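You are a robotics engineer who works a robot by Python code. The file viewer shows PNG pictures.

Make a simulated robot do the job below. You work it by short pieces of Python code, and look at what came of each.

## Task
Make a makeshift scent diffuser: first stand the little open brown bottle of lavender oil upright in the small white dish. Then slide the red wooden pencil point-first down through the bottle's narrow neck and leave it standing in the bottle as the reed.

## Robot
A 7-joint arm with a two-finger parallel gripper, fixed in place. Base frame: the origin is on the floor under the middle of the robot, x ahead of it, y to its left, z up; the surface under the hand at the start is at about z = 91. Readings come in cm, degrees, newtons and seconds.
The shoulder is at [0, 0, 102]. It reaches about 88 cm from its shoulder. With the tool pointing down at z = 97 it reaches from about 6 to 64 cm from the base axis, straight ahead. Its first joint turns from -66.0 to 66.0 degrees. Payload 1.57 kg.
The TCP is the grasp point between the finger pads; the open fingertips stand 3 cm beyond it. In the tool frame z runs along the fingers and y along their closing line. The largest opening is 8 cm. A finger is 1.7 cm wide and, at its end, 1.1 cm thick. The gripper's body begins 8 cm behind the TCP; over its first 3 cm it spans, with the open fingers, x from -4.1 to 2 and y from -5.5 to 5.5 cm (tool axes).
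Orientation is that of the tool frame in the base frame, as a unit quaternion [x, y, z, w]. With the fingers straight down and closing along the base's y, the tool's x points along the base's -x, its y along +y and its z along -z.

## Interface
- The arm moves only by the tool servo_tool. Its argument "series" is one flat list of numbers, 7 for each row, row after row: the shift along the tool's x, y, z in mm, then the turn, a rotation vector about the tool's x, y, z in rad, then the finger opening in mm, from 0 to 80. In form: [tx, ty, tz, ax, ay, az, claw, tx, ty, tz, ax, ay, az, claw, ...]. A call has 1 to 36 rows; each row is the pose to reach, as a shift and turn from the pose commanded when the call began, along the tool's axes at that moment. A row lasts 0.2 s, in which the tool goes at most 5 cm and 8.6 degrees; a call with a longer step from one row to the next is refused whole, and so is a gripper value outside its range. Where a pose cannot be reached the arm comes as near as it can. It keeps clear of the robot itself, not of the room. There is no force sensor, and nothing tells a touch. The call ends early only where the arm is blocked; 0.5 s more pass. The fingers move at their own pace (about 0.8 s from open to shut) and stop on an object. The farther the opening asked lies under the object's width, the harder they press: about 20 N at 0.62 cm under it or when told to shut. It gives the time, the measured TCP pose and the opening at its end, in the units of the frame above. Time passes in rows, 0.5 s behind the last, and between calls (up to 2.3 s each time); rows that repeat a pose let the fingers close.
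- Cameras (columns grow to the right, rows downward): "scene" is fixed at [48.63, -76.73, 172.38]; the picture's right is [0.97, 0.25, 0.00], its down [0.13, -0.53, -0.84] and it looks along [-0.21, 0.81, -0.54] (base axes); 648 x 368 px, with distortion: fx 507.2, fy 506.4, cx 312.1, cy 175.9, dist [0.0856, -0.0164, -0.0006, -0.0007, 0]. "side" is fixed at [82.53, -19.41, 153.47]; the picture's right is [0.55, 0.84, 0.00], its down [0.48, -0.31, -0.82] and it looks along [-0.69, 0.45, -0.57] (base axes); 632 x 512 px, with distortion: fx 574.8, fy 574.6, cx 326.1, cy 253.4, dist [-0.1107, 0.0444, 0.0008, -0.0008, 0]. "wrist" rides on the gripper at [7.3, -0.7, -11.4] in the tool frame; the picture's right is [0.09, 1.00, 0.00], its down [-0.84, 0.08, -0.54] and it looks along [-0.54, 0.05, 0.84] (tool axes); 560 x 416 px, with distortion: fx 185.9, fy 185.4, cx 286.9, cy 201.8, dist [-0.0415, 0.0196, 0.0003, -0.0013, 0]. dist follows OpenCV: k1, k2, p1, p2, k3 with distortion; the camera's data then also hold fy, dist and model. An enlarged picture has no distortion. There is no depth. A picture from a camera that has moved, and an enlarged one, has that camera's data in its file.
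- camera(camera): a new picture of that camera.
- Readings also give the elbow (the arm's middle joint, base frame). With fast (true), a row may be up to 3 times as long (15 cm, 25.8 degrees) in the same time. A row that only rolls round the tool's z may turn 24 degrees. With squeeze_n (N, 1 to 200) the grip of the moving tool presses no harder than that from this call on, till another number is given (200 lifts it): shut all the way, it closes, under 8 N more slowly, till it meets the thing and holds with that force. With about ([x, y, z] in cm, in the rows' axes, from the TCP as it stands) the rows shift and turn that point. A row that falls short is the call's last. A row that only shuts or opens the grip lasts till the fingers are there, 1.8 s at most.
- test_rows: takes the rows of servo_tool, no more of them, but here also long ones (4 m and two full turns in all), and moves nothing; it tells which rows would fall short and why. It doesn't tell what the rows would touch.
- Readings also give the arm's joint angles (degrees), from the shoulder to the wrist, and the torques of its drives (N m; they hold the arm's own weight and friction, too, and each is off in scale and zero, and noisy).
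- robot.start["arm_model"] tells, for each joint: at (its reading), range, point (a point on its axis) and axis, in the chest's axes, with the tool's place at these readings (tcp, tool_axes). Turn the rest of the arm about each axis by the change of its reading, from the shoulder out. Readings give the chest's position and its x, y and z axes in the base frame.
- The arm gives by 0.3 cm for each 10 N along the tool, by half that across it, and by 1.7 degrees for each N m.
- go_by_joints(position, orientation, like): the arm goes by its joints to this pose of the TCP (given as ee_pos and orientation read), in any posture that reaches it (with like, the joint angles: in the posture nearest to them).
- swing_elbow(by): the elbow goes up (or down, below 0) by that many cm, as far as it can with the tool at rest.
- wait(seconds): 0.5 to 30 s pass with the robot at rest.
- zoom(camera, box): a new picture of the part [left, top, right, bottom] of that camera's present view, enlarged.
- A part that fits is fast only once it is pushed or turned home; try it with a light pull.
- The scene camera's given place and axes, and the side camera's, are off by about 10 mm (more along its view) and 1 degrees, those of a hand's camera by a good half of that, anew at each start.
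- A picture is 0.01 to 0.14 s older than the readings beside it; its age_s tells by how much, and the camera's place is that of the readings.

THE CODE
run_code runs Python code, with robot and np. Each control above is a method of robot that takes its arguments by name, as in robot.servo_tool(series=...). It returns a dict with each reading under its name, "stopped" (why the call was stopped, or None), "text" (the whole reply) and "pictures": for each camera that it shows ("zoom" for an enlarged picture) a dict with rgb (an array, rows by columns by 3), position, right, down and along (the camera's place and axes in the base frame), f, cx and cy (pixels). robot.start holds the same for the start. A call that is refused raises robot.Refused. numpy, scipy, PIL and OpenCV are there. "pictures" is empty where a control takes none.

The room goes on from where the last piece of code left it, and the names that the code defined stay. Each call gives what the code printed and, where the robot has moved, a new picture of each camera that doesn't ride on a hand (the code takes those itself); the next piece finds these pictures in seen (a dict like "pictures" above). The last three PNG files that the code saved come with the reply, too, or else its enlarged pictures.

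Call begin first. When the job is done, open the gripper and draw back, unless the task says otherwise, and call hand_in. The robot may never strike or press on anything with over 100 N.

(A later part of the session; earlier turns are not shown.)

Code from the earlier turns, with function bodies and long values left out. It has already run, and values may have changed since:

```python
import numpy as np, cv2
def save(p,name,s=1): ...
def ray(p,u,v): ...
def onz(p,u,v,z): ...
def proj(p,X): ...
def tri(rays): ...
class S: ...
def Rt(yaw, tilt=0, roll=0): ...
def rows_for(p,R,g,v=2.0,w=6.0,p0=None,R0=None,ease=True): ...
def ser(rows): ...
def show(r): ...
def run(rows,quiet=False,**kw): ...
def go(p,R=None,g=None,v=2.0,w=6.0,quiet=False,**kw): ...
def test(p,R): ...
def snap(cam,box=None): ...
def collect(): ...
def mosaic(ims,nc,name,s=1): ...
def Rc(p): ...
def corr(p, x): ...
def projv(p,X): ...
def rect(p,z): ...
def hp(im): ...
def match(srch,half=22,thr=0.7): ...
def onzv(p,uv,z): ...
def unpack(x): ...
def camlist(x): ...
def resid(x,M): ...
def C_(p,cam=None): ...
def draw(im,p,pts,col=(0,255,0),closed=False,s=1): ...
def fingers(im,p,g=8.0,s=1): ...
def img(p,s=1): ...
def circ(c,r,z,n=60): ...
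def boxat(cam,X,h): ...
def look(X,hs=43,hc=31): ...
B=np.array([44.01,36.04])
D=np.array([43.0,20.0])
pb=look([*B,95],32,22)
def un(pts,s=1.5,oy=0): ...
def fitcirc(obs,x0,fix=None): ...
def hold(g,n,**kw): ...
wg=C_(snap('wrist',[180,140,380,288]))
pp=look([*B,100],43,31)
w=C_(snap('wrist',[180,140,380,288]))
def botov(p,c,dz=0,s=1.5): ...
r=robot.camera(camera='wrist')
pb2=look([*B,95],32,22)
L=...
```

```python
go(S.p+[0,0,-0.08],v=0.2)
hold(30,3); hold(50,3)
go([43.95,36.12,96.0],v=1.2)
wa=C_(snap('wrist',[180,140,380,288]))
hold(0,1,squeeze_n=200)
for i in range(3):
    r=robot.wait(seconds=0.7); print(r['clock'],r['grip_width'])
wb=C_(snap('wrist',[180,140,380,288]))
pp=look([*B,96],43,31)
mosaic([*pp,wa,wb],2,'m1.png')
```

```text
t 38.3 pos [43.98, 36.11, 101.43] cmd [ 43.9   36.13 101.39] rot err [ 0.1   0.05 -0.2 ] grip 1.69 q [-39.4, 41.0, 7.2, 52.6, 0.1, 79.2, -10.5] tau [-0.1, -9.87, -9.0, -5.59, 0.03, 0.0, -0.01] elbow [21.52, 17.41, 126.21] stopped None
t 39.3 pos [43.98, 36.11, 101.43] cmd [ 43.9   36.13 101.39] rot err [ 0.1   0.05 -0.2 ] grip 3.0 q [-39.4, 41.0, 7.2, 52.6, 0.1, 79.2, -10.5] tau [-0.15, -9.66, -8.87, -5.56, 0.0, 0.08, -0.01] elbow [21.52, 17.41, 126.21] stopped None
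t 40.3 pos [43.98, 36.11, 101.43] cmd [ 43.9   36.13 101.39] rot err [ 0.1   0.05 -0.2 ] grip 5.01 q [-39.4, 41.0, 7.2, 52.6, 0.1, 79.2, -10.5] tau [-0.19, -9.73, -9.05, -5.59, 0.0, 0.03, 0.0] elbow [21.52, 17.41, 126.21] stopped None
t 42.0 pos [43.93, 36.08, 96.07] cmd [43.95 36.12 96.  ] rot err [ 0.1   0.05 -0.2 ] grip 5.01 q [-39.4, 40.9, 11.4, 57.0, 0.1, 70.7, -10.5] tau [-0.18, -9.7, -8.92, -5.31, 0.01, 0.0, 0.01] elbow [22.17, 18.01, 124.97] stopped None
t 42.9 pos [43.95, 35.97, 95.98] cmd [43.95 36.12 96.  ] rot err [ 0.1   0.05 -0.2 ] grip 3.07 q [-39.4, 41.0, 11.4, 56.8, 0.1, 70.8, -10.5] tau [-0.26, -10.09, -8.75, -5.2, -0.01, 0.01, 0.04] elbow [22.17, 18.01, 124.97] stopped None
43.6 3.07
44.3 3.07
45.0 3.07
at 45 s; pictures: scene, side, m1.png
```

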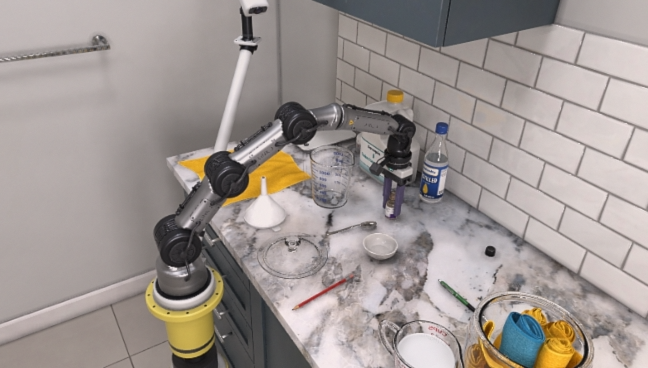

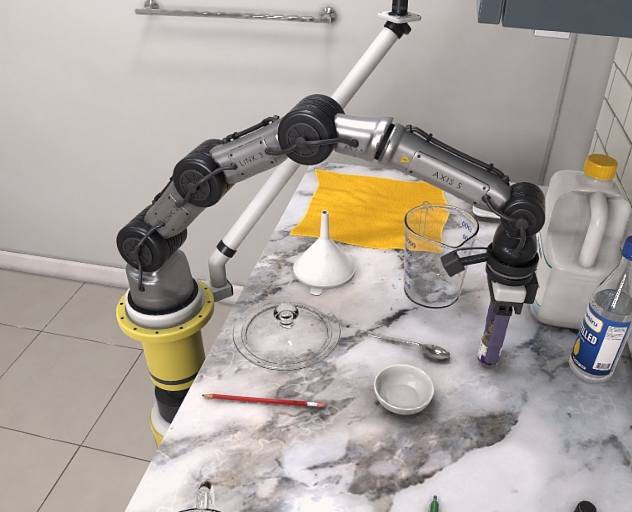

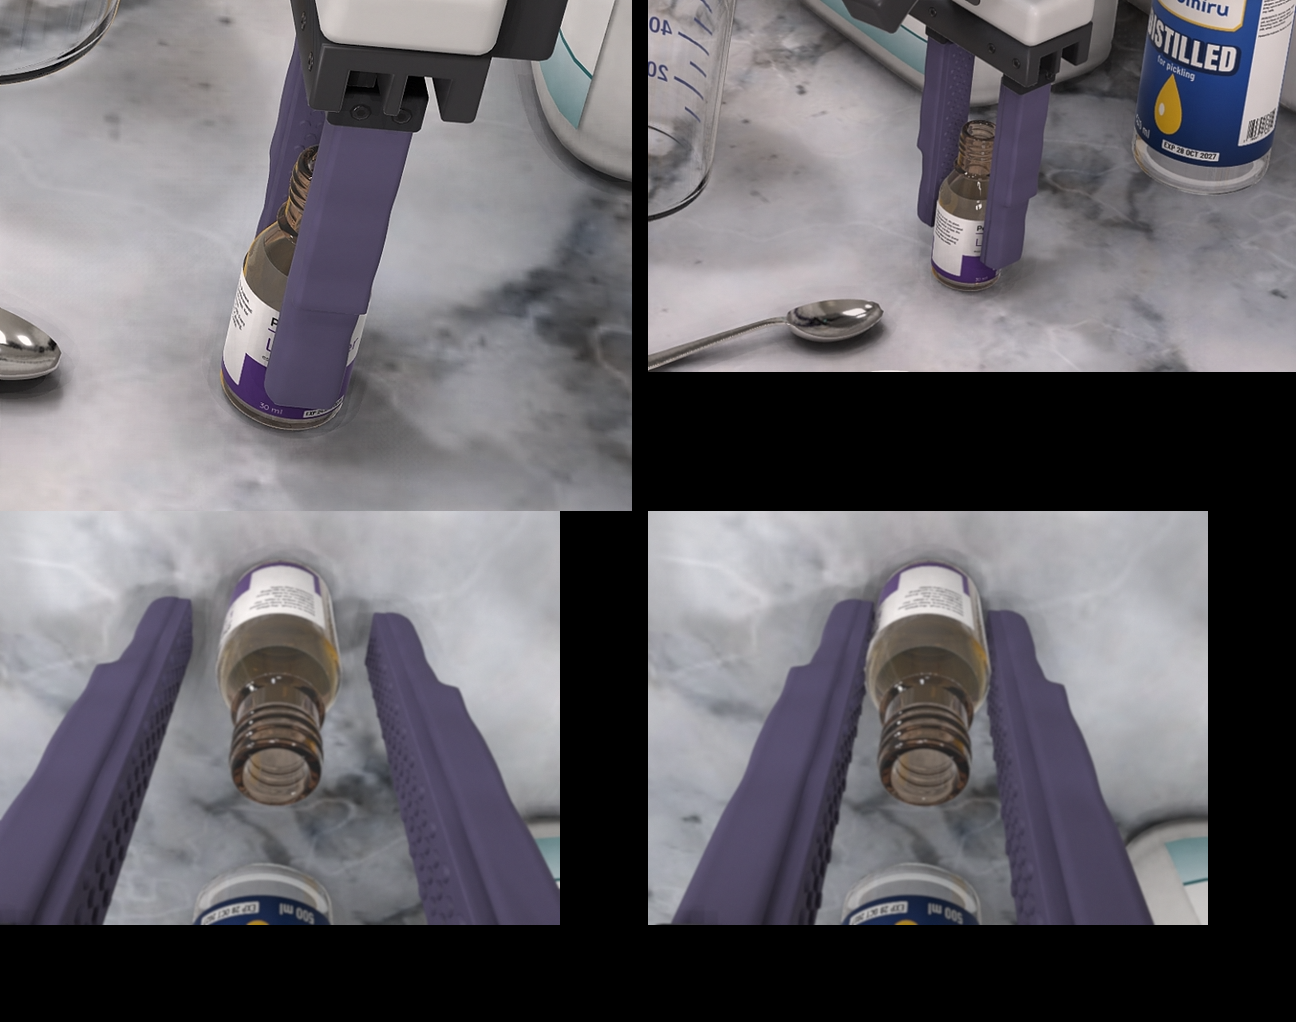

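```python
pg=np.array(S.last['ee_pos'])
go(S.p+[0,0,0.8],v=0.3)
wc=C_(snap('wrist',[180,140,380,288]))
pp=look([*B,96],43,31)
mosaic([*pp,wb,wc],2,'m1.png')
```

```text
t 45.9 pos [43.93, 36.07, 96.76] cmd [43.95 36.12 96.8 ] rot err [ 0.1   0.05 -0.2 ] grip 3.07 q [-39.3, 41.1, 10.8, 56.1, 0.1, 72.0, -10.5] tau [-0.07, -10.18, -9.51, -5.8, 0.04, 0.1, -0.03] elbow [22.08, 17.99, 125.28] stopped None
at 46 s; pictures: scene, side, m1.png
```

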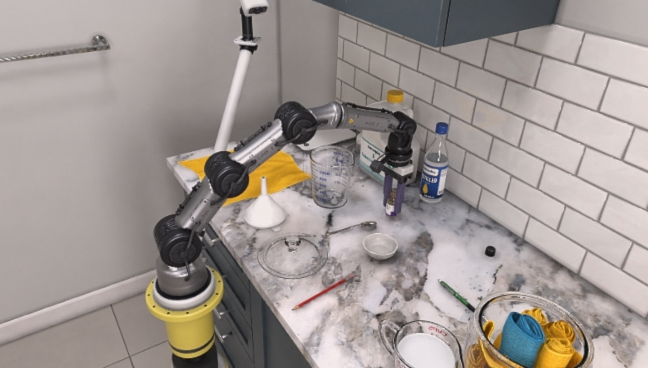

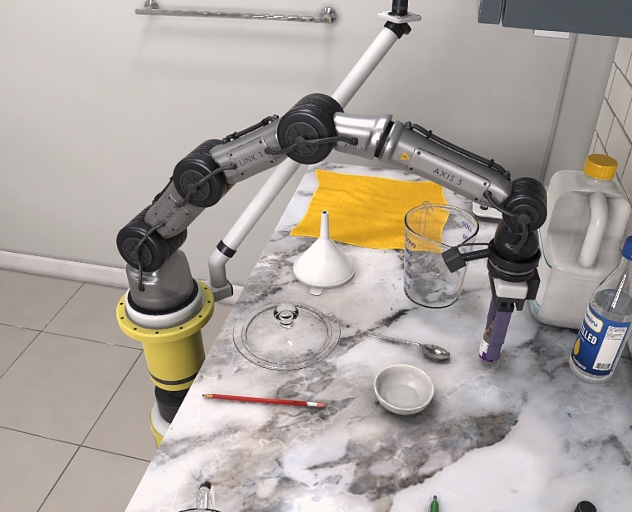

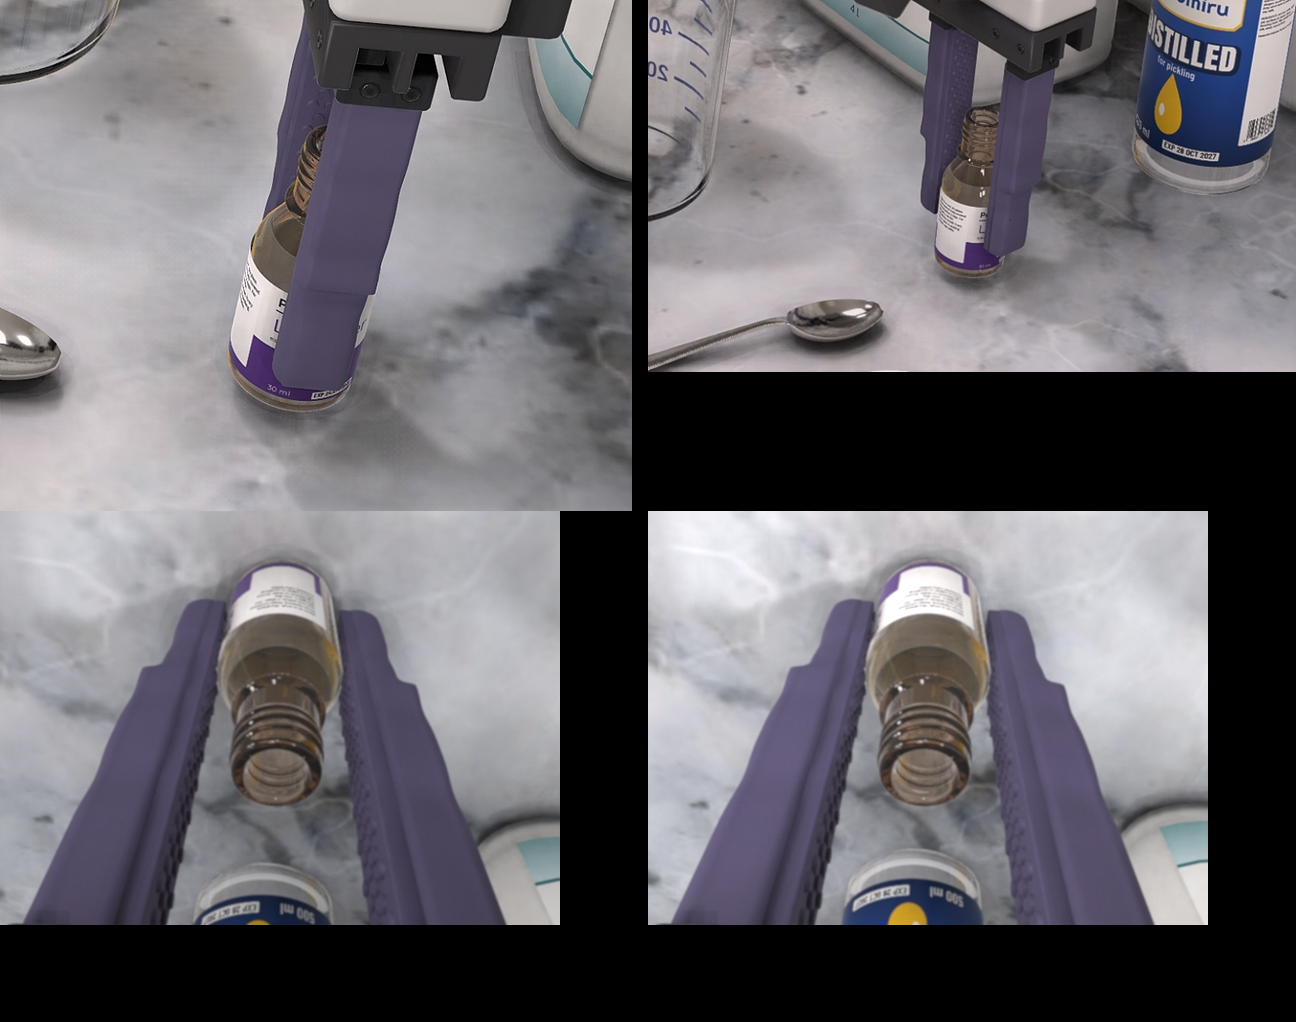

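```python
r=go([S.p[0],S.p[1],101.5],v=1.0)
assert r['grip_width']>3.0
r=go([*D,101.5],v=1.5)
assert r['grip_width']>3.0
go([*D,97.6],v=1.0)
wc=C_(snap('wrist',[180,110,380,288]))
pp=look([*D,95],40,28)
L=[]
for p in [*pp,wc]:
    a=botov(p,D,1.6); draw(a,p,circ(D,2.29,91.74),col=(255,0,0),s=1.5); L.append(a)
mosaic(L,2,'m1.png')
```

```text
t 47.8 pos [44.06, 36.11, 101.68] cmd [ 43.95  36.12 101.5 ] rot err [ 0.1   0.05 -0.2 ] grip 3.07 q [-39.3, 41.1, 7.1, 52.1, 0.1, 79.7, -10.5] tau [-0.08, -9.8, -9.32, -5.94, 0.01, 0.11, 0.0] elbow [21.23, 17.47, 126.03] stopped None
t 51.5 pos [43.05, 20.09, 101.53] cmd [ 43.   20.  101.5] rot err [ 0.1   0.05 -0.2 ] grip 3.07 q [-24.8, 20.1, 16.4, 76.6, 0.1, 66.8, -25.0] tau [-0.03, -7.46, -8.54, -5.92, -0.04, 0.13, -0.01] elbow [17.84, 8.58, 132.61] stopped None
t 53.0 pos [42.97, 19.98, 97.62] cmd [43.  20.  97.6] rot err [ 0.1   0.05 -0.2 ] grip 3.07 q [-24.8, 20.9, 19.4, 79.1, 0.1, 60.7, -25.0] tau [-0.19, -7.32, -8.24, -5.43, 0.0, -0.01, 0.0] elbow [18.82, 8.56, 131.18] stopped None
at 53 s; pictures: scene, side, m1.png
```

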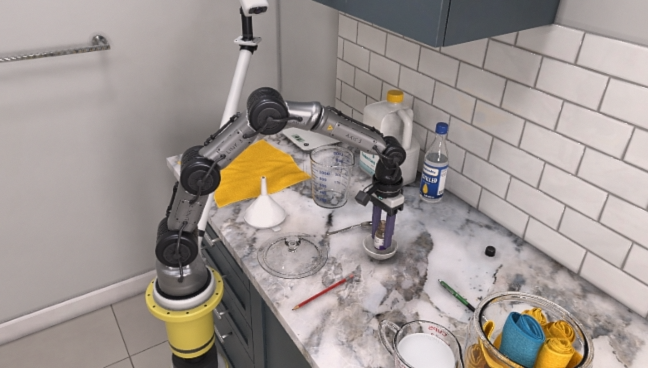

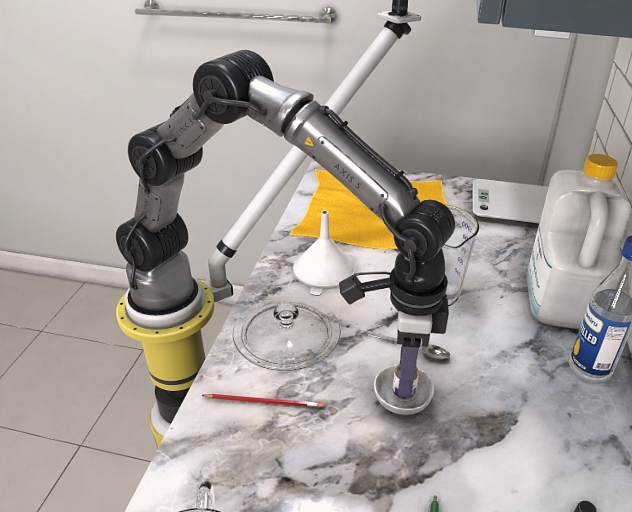

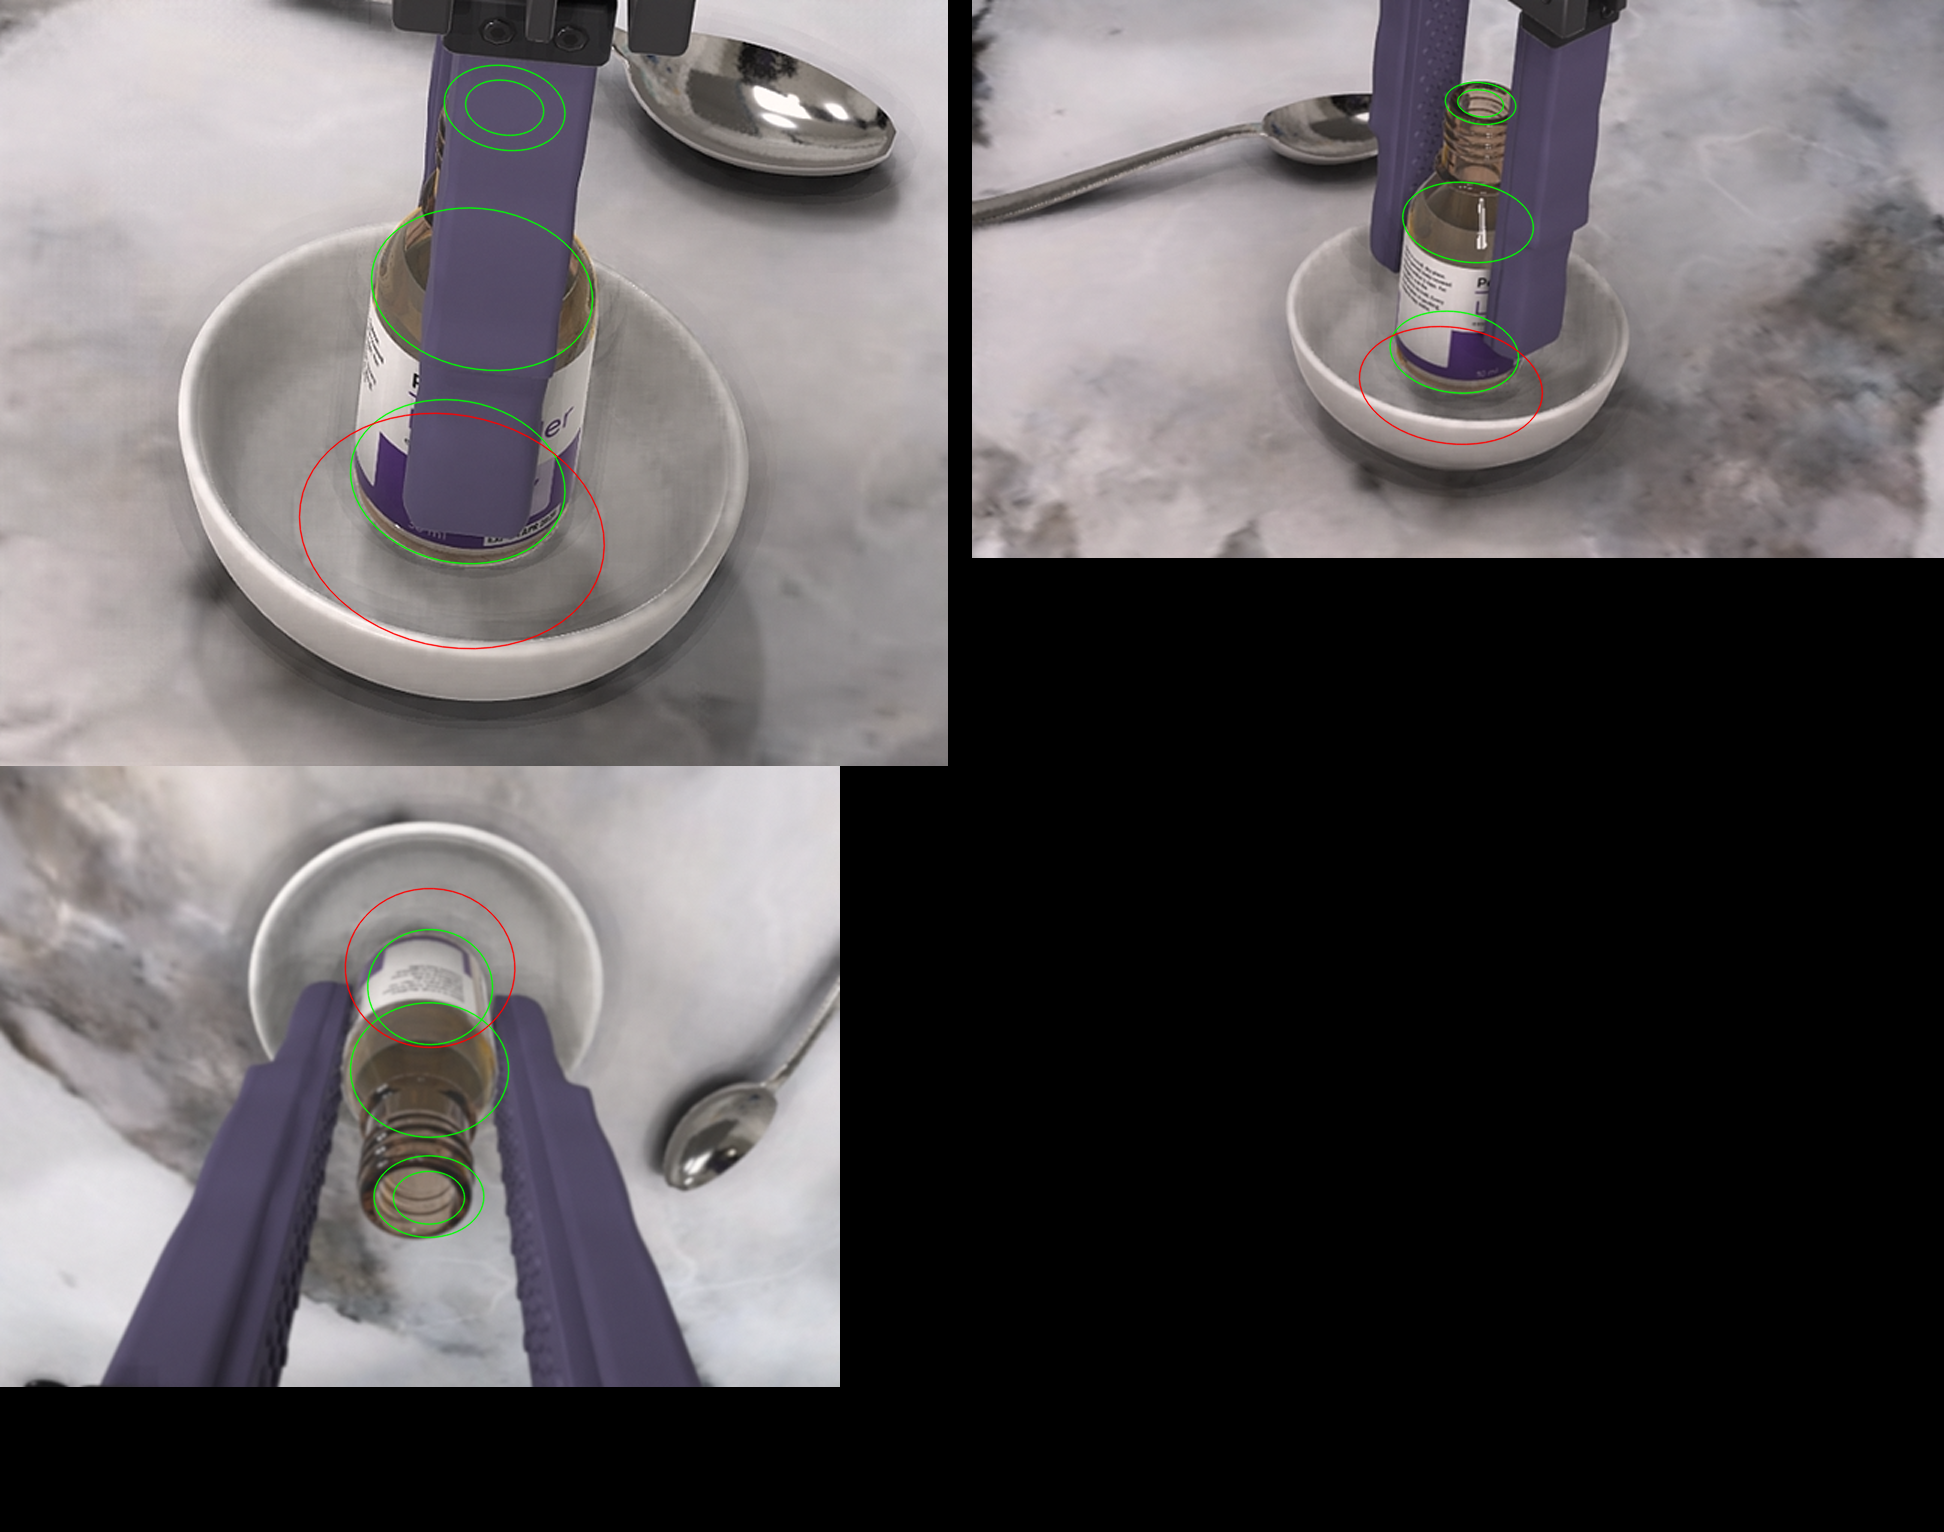

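```python
ref=pp[0]
def track(ref,p,box,s=45):
    l,t,r_,b=box; A=img(ref); Bm=img(p)
    n=cv2.matchTemplate(Bm[t-s:b+s,l-s:r_+s],A[t:b,l:r_],cv2.TM_CCOEFF_NORMED); _,mx,_,(u,v)=cv2.minMaxLoc(n)
    du=0.5*(n[v,u-1]-n[v,u+1])/(n[v,u-1]-2*mx+n[v,u+1]); dv=0.5*(n[v-1,u]-n[v+1,u])/(n[v-1,u]-2*mx+n[v+1,u])
    return np.array([u+du-s,v+dv-s,mx])
print('px per cm',proj(ref,[*D,92])-proj(ref,[*D,93]))
for z in (97.1,96.9,96.75,96.6):
    go([*D,z],v=0.2)
    p=look([*D,95],40,28)[0]
    print(z,'label',track(ref,p,(236,275,268,345)),'dish',track(ref,p,(115,250,160,330)))
```

```text
px per cm [-3.82 30.26]
t 53.9 pos [43.15, 19.84, 97.31] cmd [43.  20.  97.1] rot err [ 0.1   0.05 -0.2 ] grip 3.07 q [-24.8, 21.0, 19.7, 79.2, 0.1, 60.1, -25.0] tau [-0.03, -7.68, -8.28, -5.11, 0.01, 0.0, -0.01] elbow [18.9, 8.73, 131.76] stopped None
97.1 label [-0.79 12.67  0.99] dish [0.01 0.01 1.  ]
t 54.7 pos [43.1, 19.92, 96.9] cmd [43.  20.  96.9] rot err [ 0.1   0.05 -0.2 ] grip 3.07 q [-24.8, 21.1, 19.9, 79.4, 0.1, 59.6, -25.0] tau [-0.04, -7.56, -8.22, -5.28, 0.0, 0.01, 0.0] elbow [19.05, 8.86, 131.17] stopped None
96.9 label [-1.83 22.85  0.98] dish [ 0.01 -0.03  1.  ]
t 55.1 pos [43.05, 19.9, 96.8] cmd [43.   20.   96.75] rot err [ 0.1   0.05 -0.2 ] grip 3.07 q [-24.8, 21.2, 20.0, 79.4, 0.1, 59.4, -25.0] tau [-0.06, -7.73, -8.38, -5.09, 0.0, 0.0, -0.02] elbow [19.34, 8.95, 131.19] stopped None
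96.75 label [-1.77 24.94  0.98] dish [ 0.01 -0.01  1.  ]
t 55.7 pos [43.02, 19.97, 96.72] cmd [43.  20.  96.6] rot err [ 0.15 -0.06 -0.2 ] grip 3.07 q [-24.7, 21.2, 20.1, 79.4, 0.1, 59.3, -25.1] tau [-0.73, -6.55, -7.49, -5.05, 0.05, 0.04, 0.04] elbow [19.2, 8.99, 131.06] stopped None
96.6 label [-3.23 31.91  0.97] dish [-0.03  0.15  1.  ]
at 56 s; pictures: scene, side, 129_zoom.png, 131_zoom.png, 132_zoom.png
```

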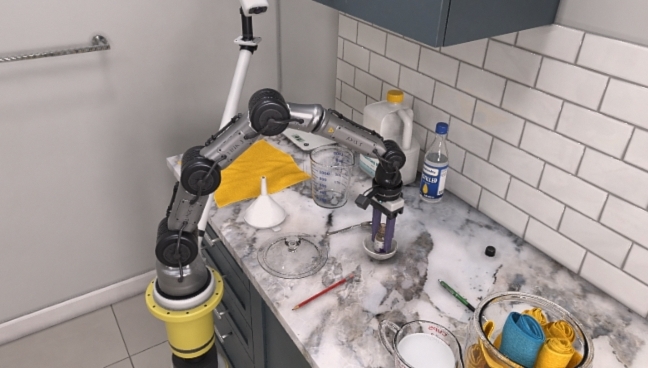

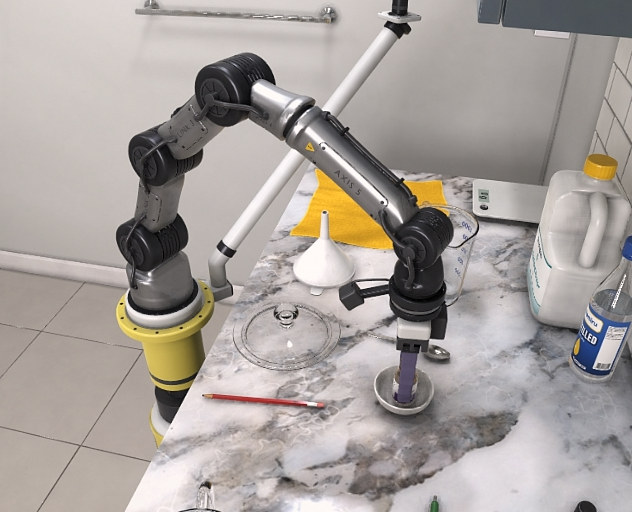

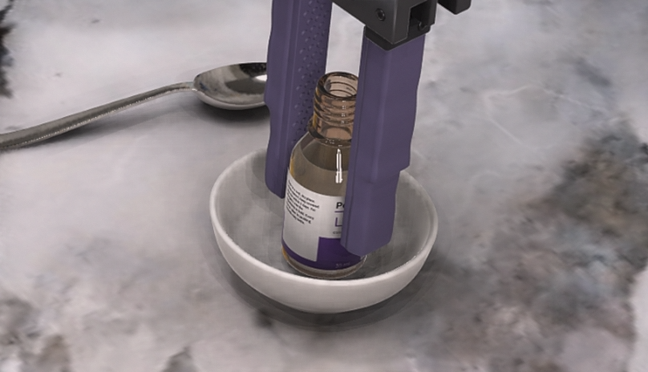

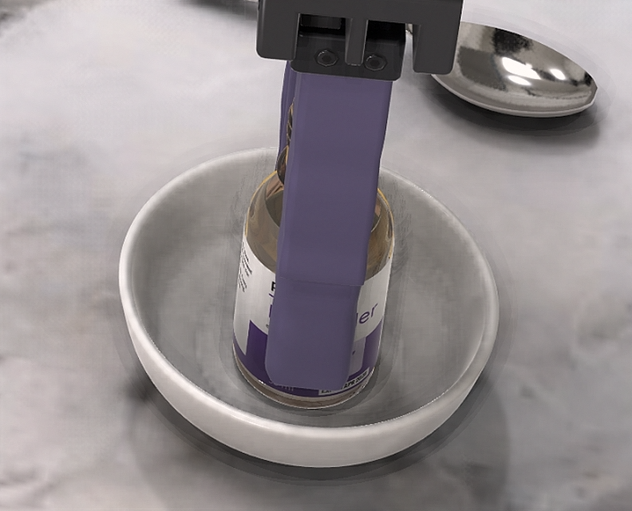

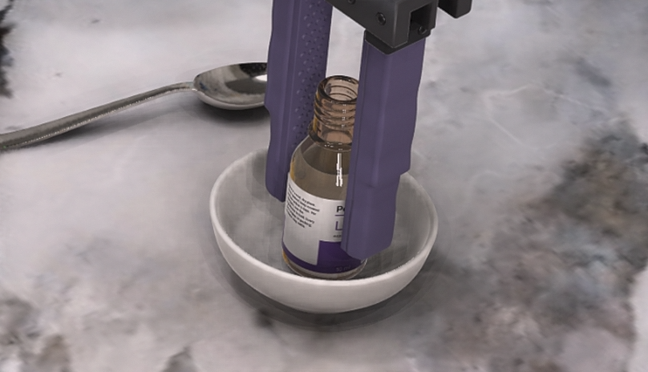

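```python
hold(36,3); hold(44,3)
go([*D,100],v=0.7)
go([*D,105.5],v=1.5)
go([37,10,106],Rt(50),v=2.5)
pb3=look([*D,95.5],36,24)
L=[]
for p in pb3:
    L+=[img(p,1.5),botov(p,D,0.7)]
mosaic(L,2,'m1.png')
```

```text
t 56.9 pos [43.08, 19.93, 96.73] cmd [43.  20.  96.6] rot err [ 0.   0.  -0.2] grip 3.57 q [-24.8, 21.2, 20.1, 79.4, 0.0, 59.2, -25.0] tau [-0.05, -7.88, -8.19, -5.15, -0.01, 0.07, -0.02] elbow [19.2, 8.99, 131.06] stopped None
t 57.9 pos [43.08, 19.93, 96.73] cmd [43.  20.  96.6] rot err [ 0.   0.  -0.2] grip 4.38 q [-24.8, 21.2, 20.1, 79.4, 0.0, 59.2, -25.0] tau [-0.13, -7.67, -8.27, -5.17, 0.01, 0.05, -0.01] elbow [19.2, 8.99, 131.06] stopped None
t 59.8 pos [43.09, 19.96, 99.92] cmd [ 43.  20. 100.] rot err [ 0.   0.  -0.2] grip 4.38 q [-24.9, 20.4, 17.7, 77.6, 0.0, 64.3, -24.9] tau [0.09, -7.9, -8.37, -5.47, -0.01, 0.1, -0.07] elbow [18.13, 8.3, 132.26] stopped None
t 61.2 pos [43.04, 20.0, 105.41] cmd [ 43.   20.  105.5] rot err [ 0.   0.  -0.2] grip 4.38 q [-25.0, 19.8, 13.5, 73.4, 0.0, 73.3, -24.8] tau [-0.13, -7.05, -7.97, -5.7, 0.01, 0.09, -0.02] elbow [16.95, 7.72, 133.23] stopped None
t 63.2 pos [37.09, 9.9, 105.96] cmd [ 37.  10. 106.] rot err [ 0.   0.  -0.2] grip 4.38 q [-14.9, 3.2, 18.2, 91.3, 0.0, 67.2, -34.9] tau [-0.05, -4.96, -6.98, -5.8, -0.09, 0.12, 0.01] elbow [10.33, 2.81, 136.48] stopped None
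at 63 s; pictures: scene, side, m1.png
```

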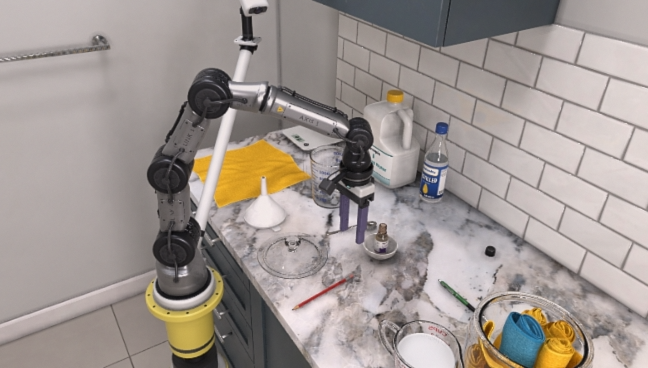

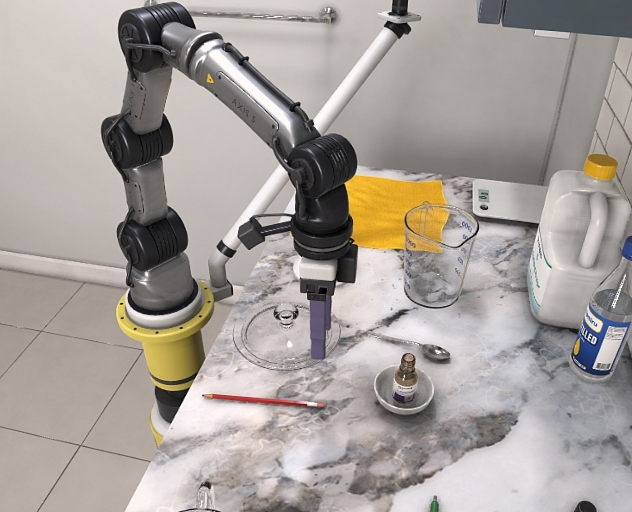

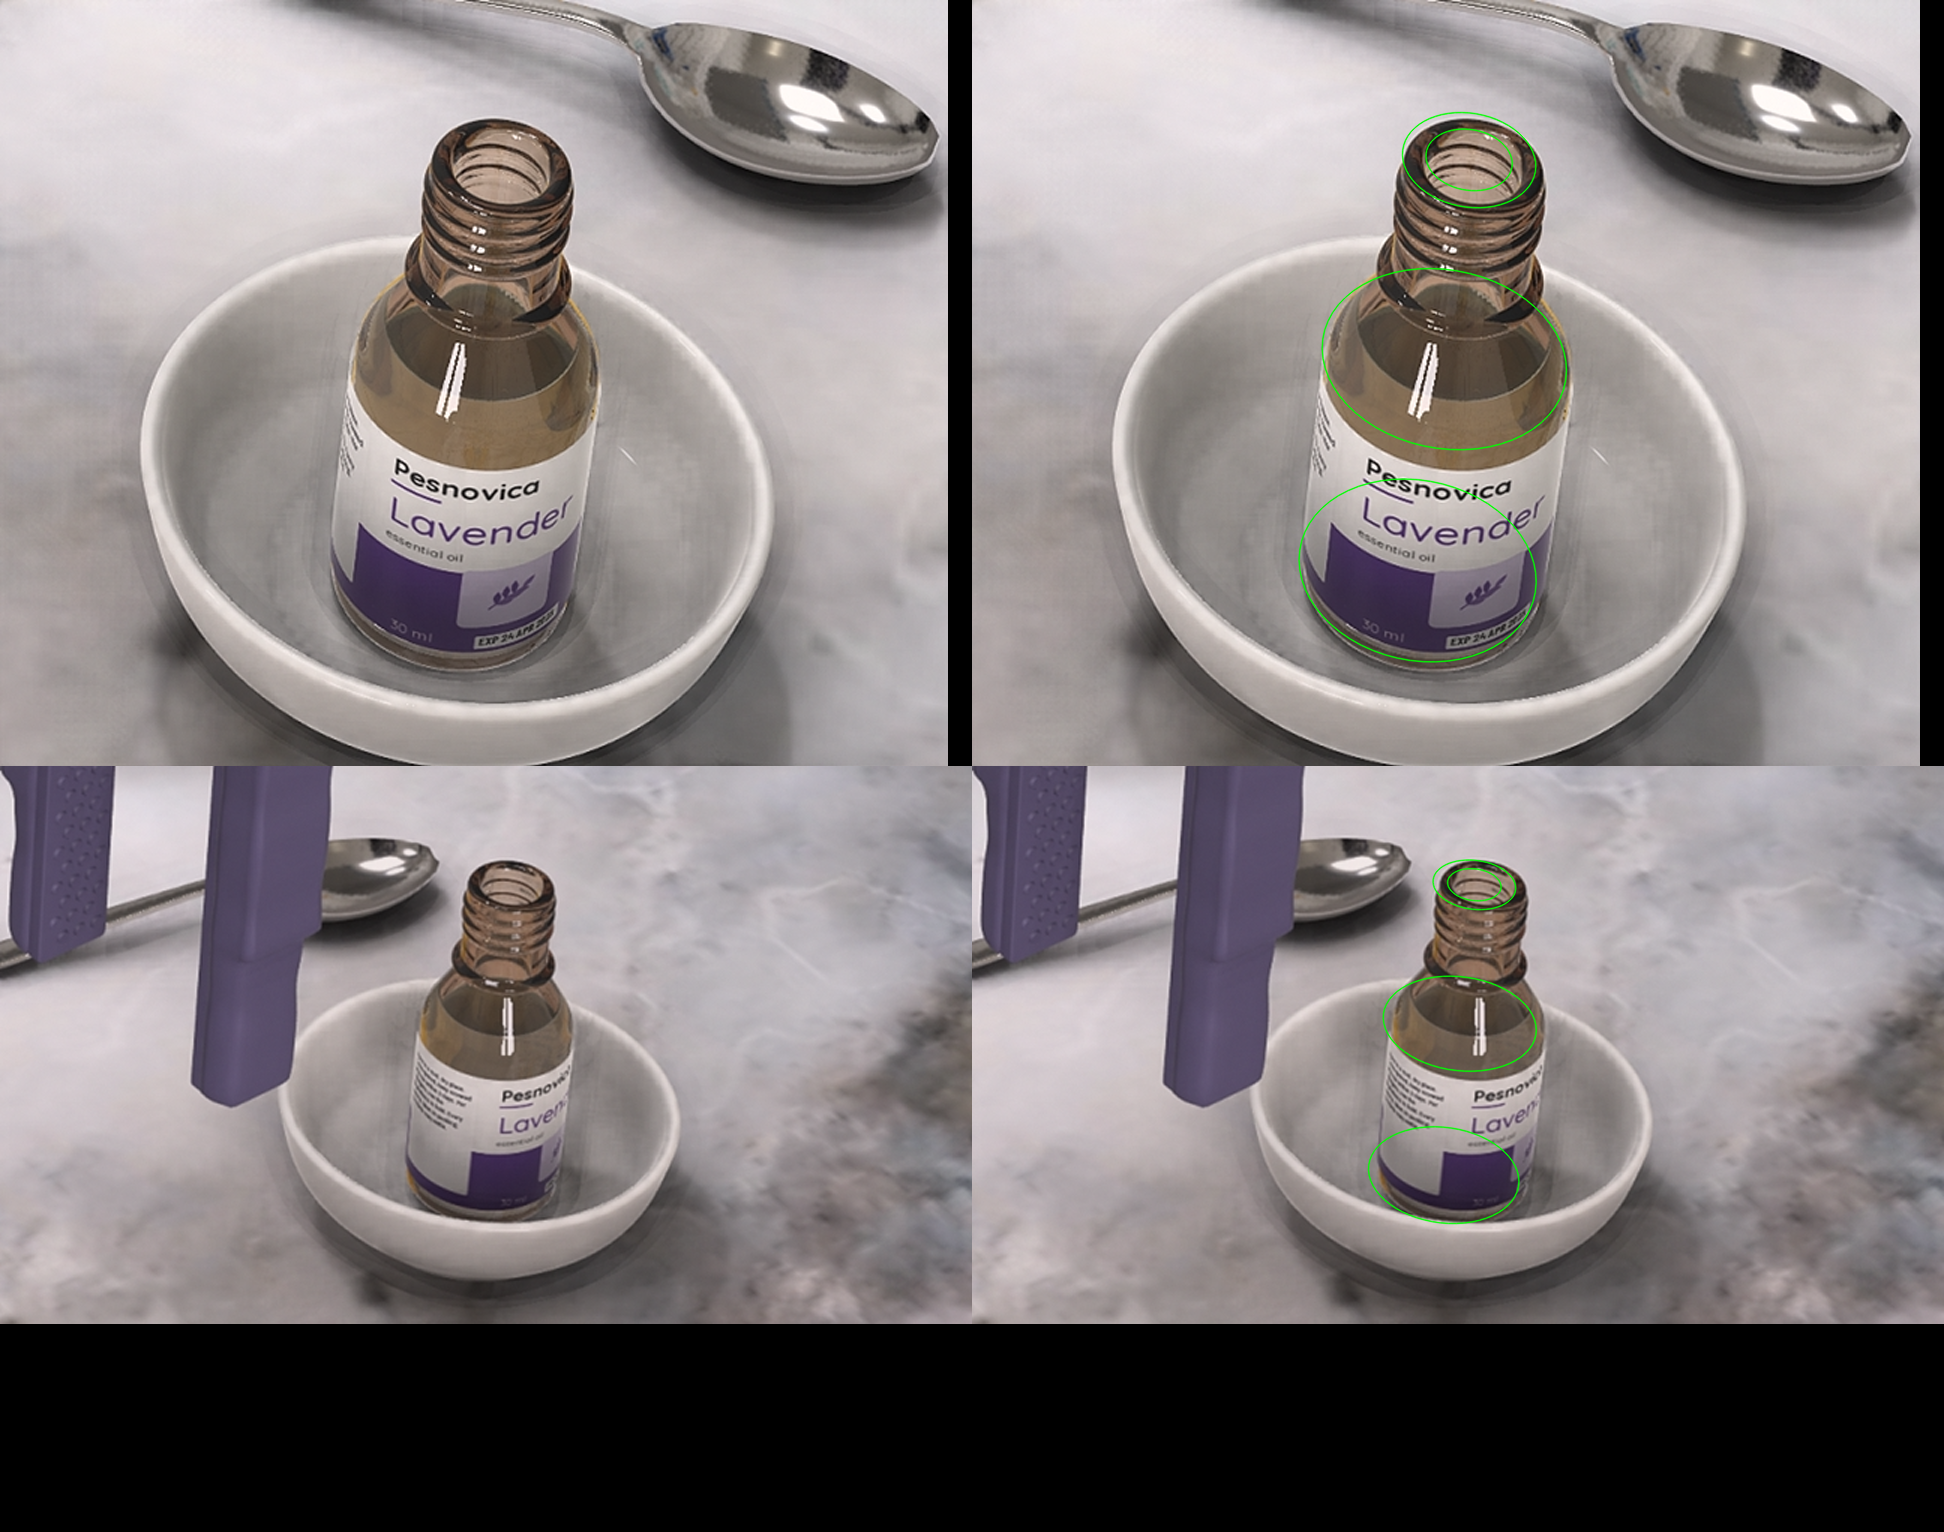

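```python
(u1,v1),=un([(503,165)]); (u2,v2),=un([(511,885)],oy=766)
MO,e=tri([ray(pb3[0],u1,v1),ray(pb3[1],u2,v2)]); print('mouth',MO,e)
T=np.array([27.11,-3.84,91.33]);E=np.array([38.06,9.85,91.33]); ax=(E-T)/np.linalg.norm(E-T); yawP=np.degrees(np.arctan2(ax[1],ax[0])); print(yawP,np.linalg.norm(E-T))
G=T+11.3*ax; RG=Rt(yawP,-20)
test([G[0],G[1],94.15],RG)
for z in (113,103.5):
    R=Rt(yawP,70); p=np.array([MO[0],MO[1],z])-R.apply([-.42,0,2.85]); print(p); test(p,R)
go([G[0],G[1],100],RG,g=30,v=2)
w=C_(snap('wrist',[160,60,400,290])); a=img(w,2); draw(a,w,[T,E],s=2); fingers(a,w,3.0,2); save(a,'w.png')
```

```text
mouth [43.19 19.94 99.7 ] [0.011288381226827484, 0.011288381226841636]
51.34529604696661 17.530504841561182
every row is in reach
[ 41.42  17.74 113.58]
every row is in reach
[ 41.42  17.74 104.08]
every row is in reach
t 65.1 pos [34.21, 4.9, 99.98] cmd [ 34.17   4.98 100.  ] rot err [0.02 0.08 0.16] grip 2.97 q [-15.5, 9.0, 21.8, 93.3, -12.0, 72.8, -30.7] tau [0.13, -5.63, -7.31, -5.07, -0.24, 0.35, -0.06] elbow [14.48, 3.86, 134.56] stopped None
at 65 s; pictures: scene, side, w.png
```

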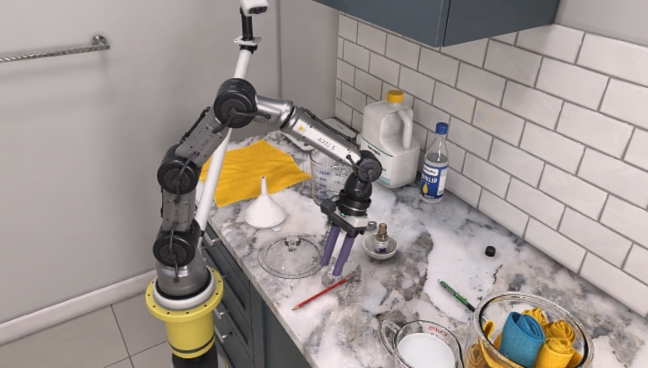

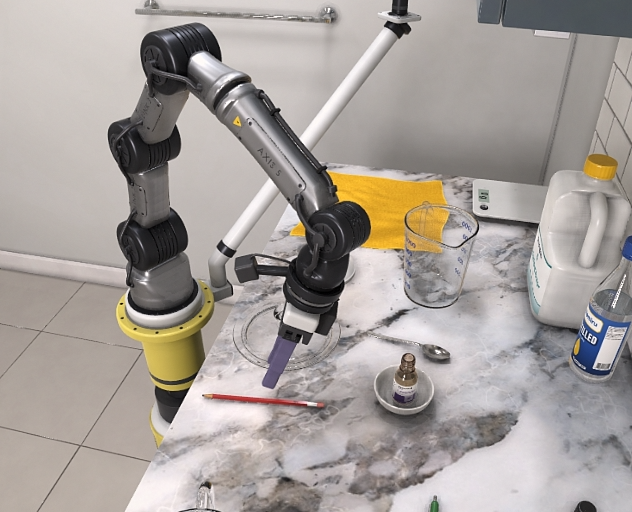

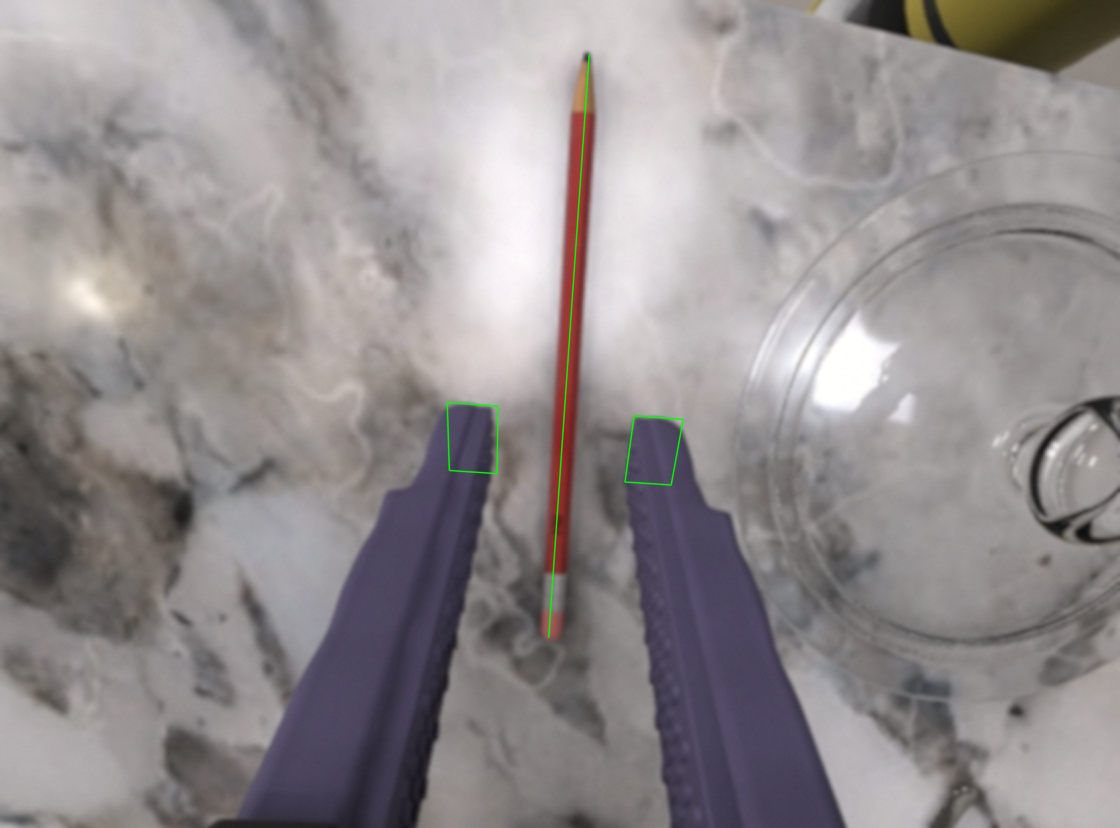

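```python
G2=G+RG.apply([0,0.08,0])
go([G2[0],G2[1],95.0],g=22,v=1.0)
for z in (94.5,94.3,94.15):
    go([G2[0],G2[1],z],v=0.2)
pp=look([G[0],G[1],92],32,22); w=C_(snap('wrist',[220,150,340,240]))
L=[]
for p in [*pp,w]:
    a=img(p,1.5); fingers(a,p,S.last['grip_width'],1.5); draw(a,p,[T,E],s=1.5); L.append(a)
mosaic(L,2,'m1.png')
```

```text
t 66.9 pos [34.22, 4.99, 95.1] cmd [34.11  5.03 95.  ] rot err [0.02 0.08 0.16] grip 2.18 q [-15.7, 13.9, 20.8, 98.4, -12.8, 64.2, -28.5] tau [0.15, -6.29, -6.81, -4.17, -0.16, 0.26, -0.06] elbow [16.54, 4.77, 133.62] stopped None
t 67.9 pos [34.28, 4.9, 94.56] cmd [34.11  5.03 94.5 ] rot err [0.02 0.08 0.16] grip 2.18 q [-15.6, 14.1, 21.2, 98.5, -12.8, 63.4, -28.3] tau [-0.05, -6.13, -6.91, -4.05, -0.18, 0.26, 0.01] elbow [16.99, 4.95, 133.33] stopped None
t 68.6 pos [34.26, 5.06, 94.39] cmd [34.11  5.03 94.3 ] rot err [0.02 0.08 0.16] grip 2.18 q [-15.6, 14.2, 21.3, 98.6, -12.9, 63.1, -28.3] tau [0.05, -6.06, -6.87, -4.34, -0.18, 0.27, 0.01] elbow [17.21, 4.68, 133.05] stopped None
t 69.4 pos [34.21, 5.04, 94.15] cmd [34.11  5.03 94.15] rot err [0.02 0.08 0.16] grip 2.18 q [-15.6, 14.3, 21.5, 98.6, -12.9, 62.8, -28.2] tau [-0.07, -6.16, -6.83, -4.07, -0.17, 0.27, 0.0] elbow [16.99, 4.77, 133.28] stopped None
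at 69 s; pictures: scene, side, m1.png
```

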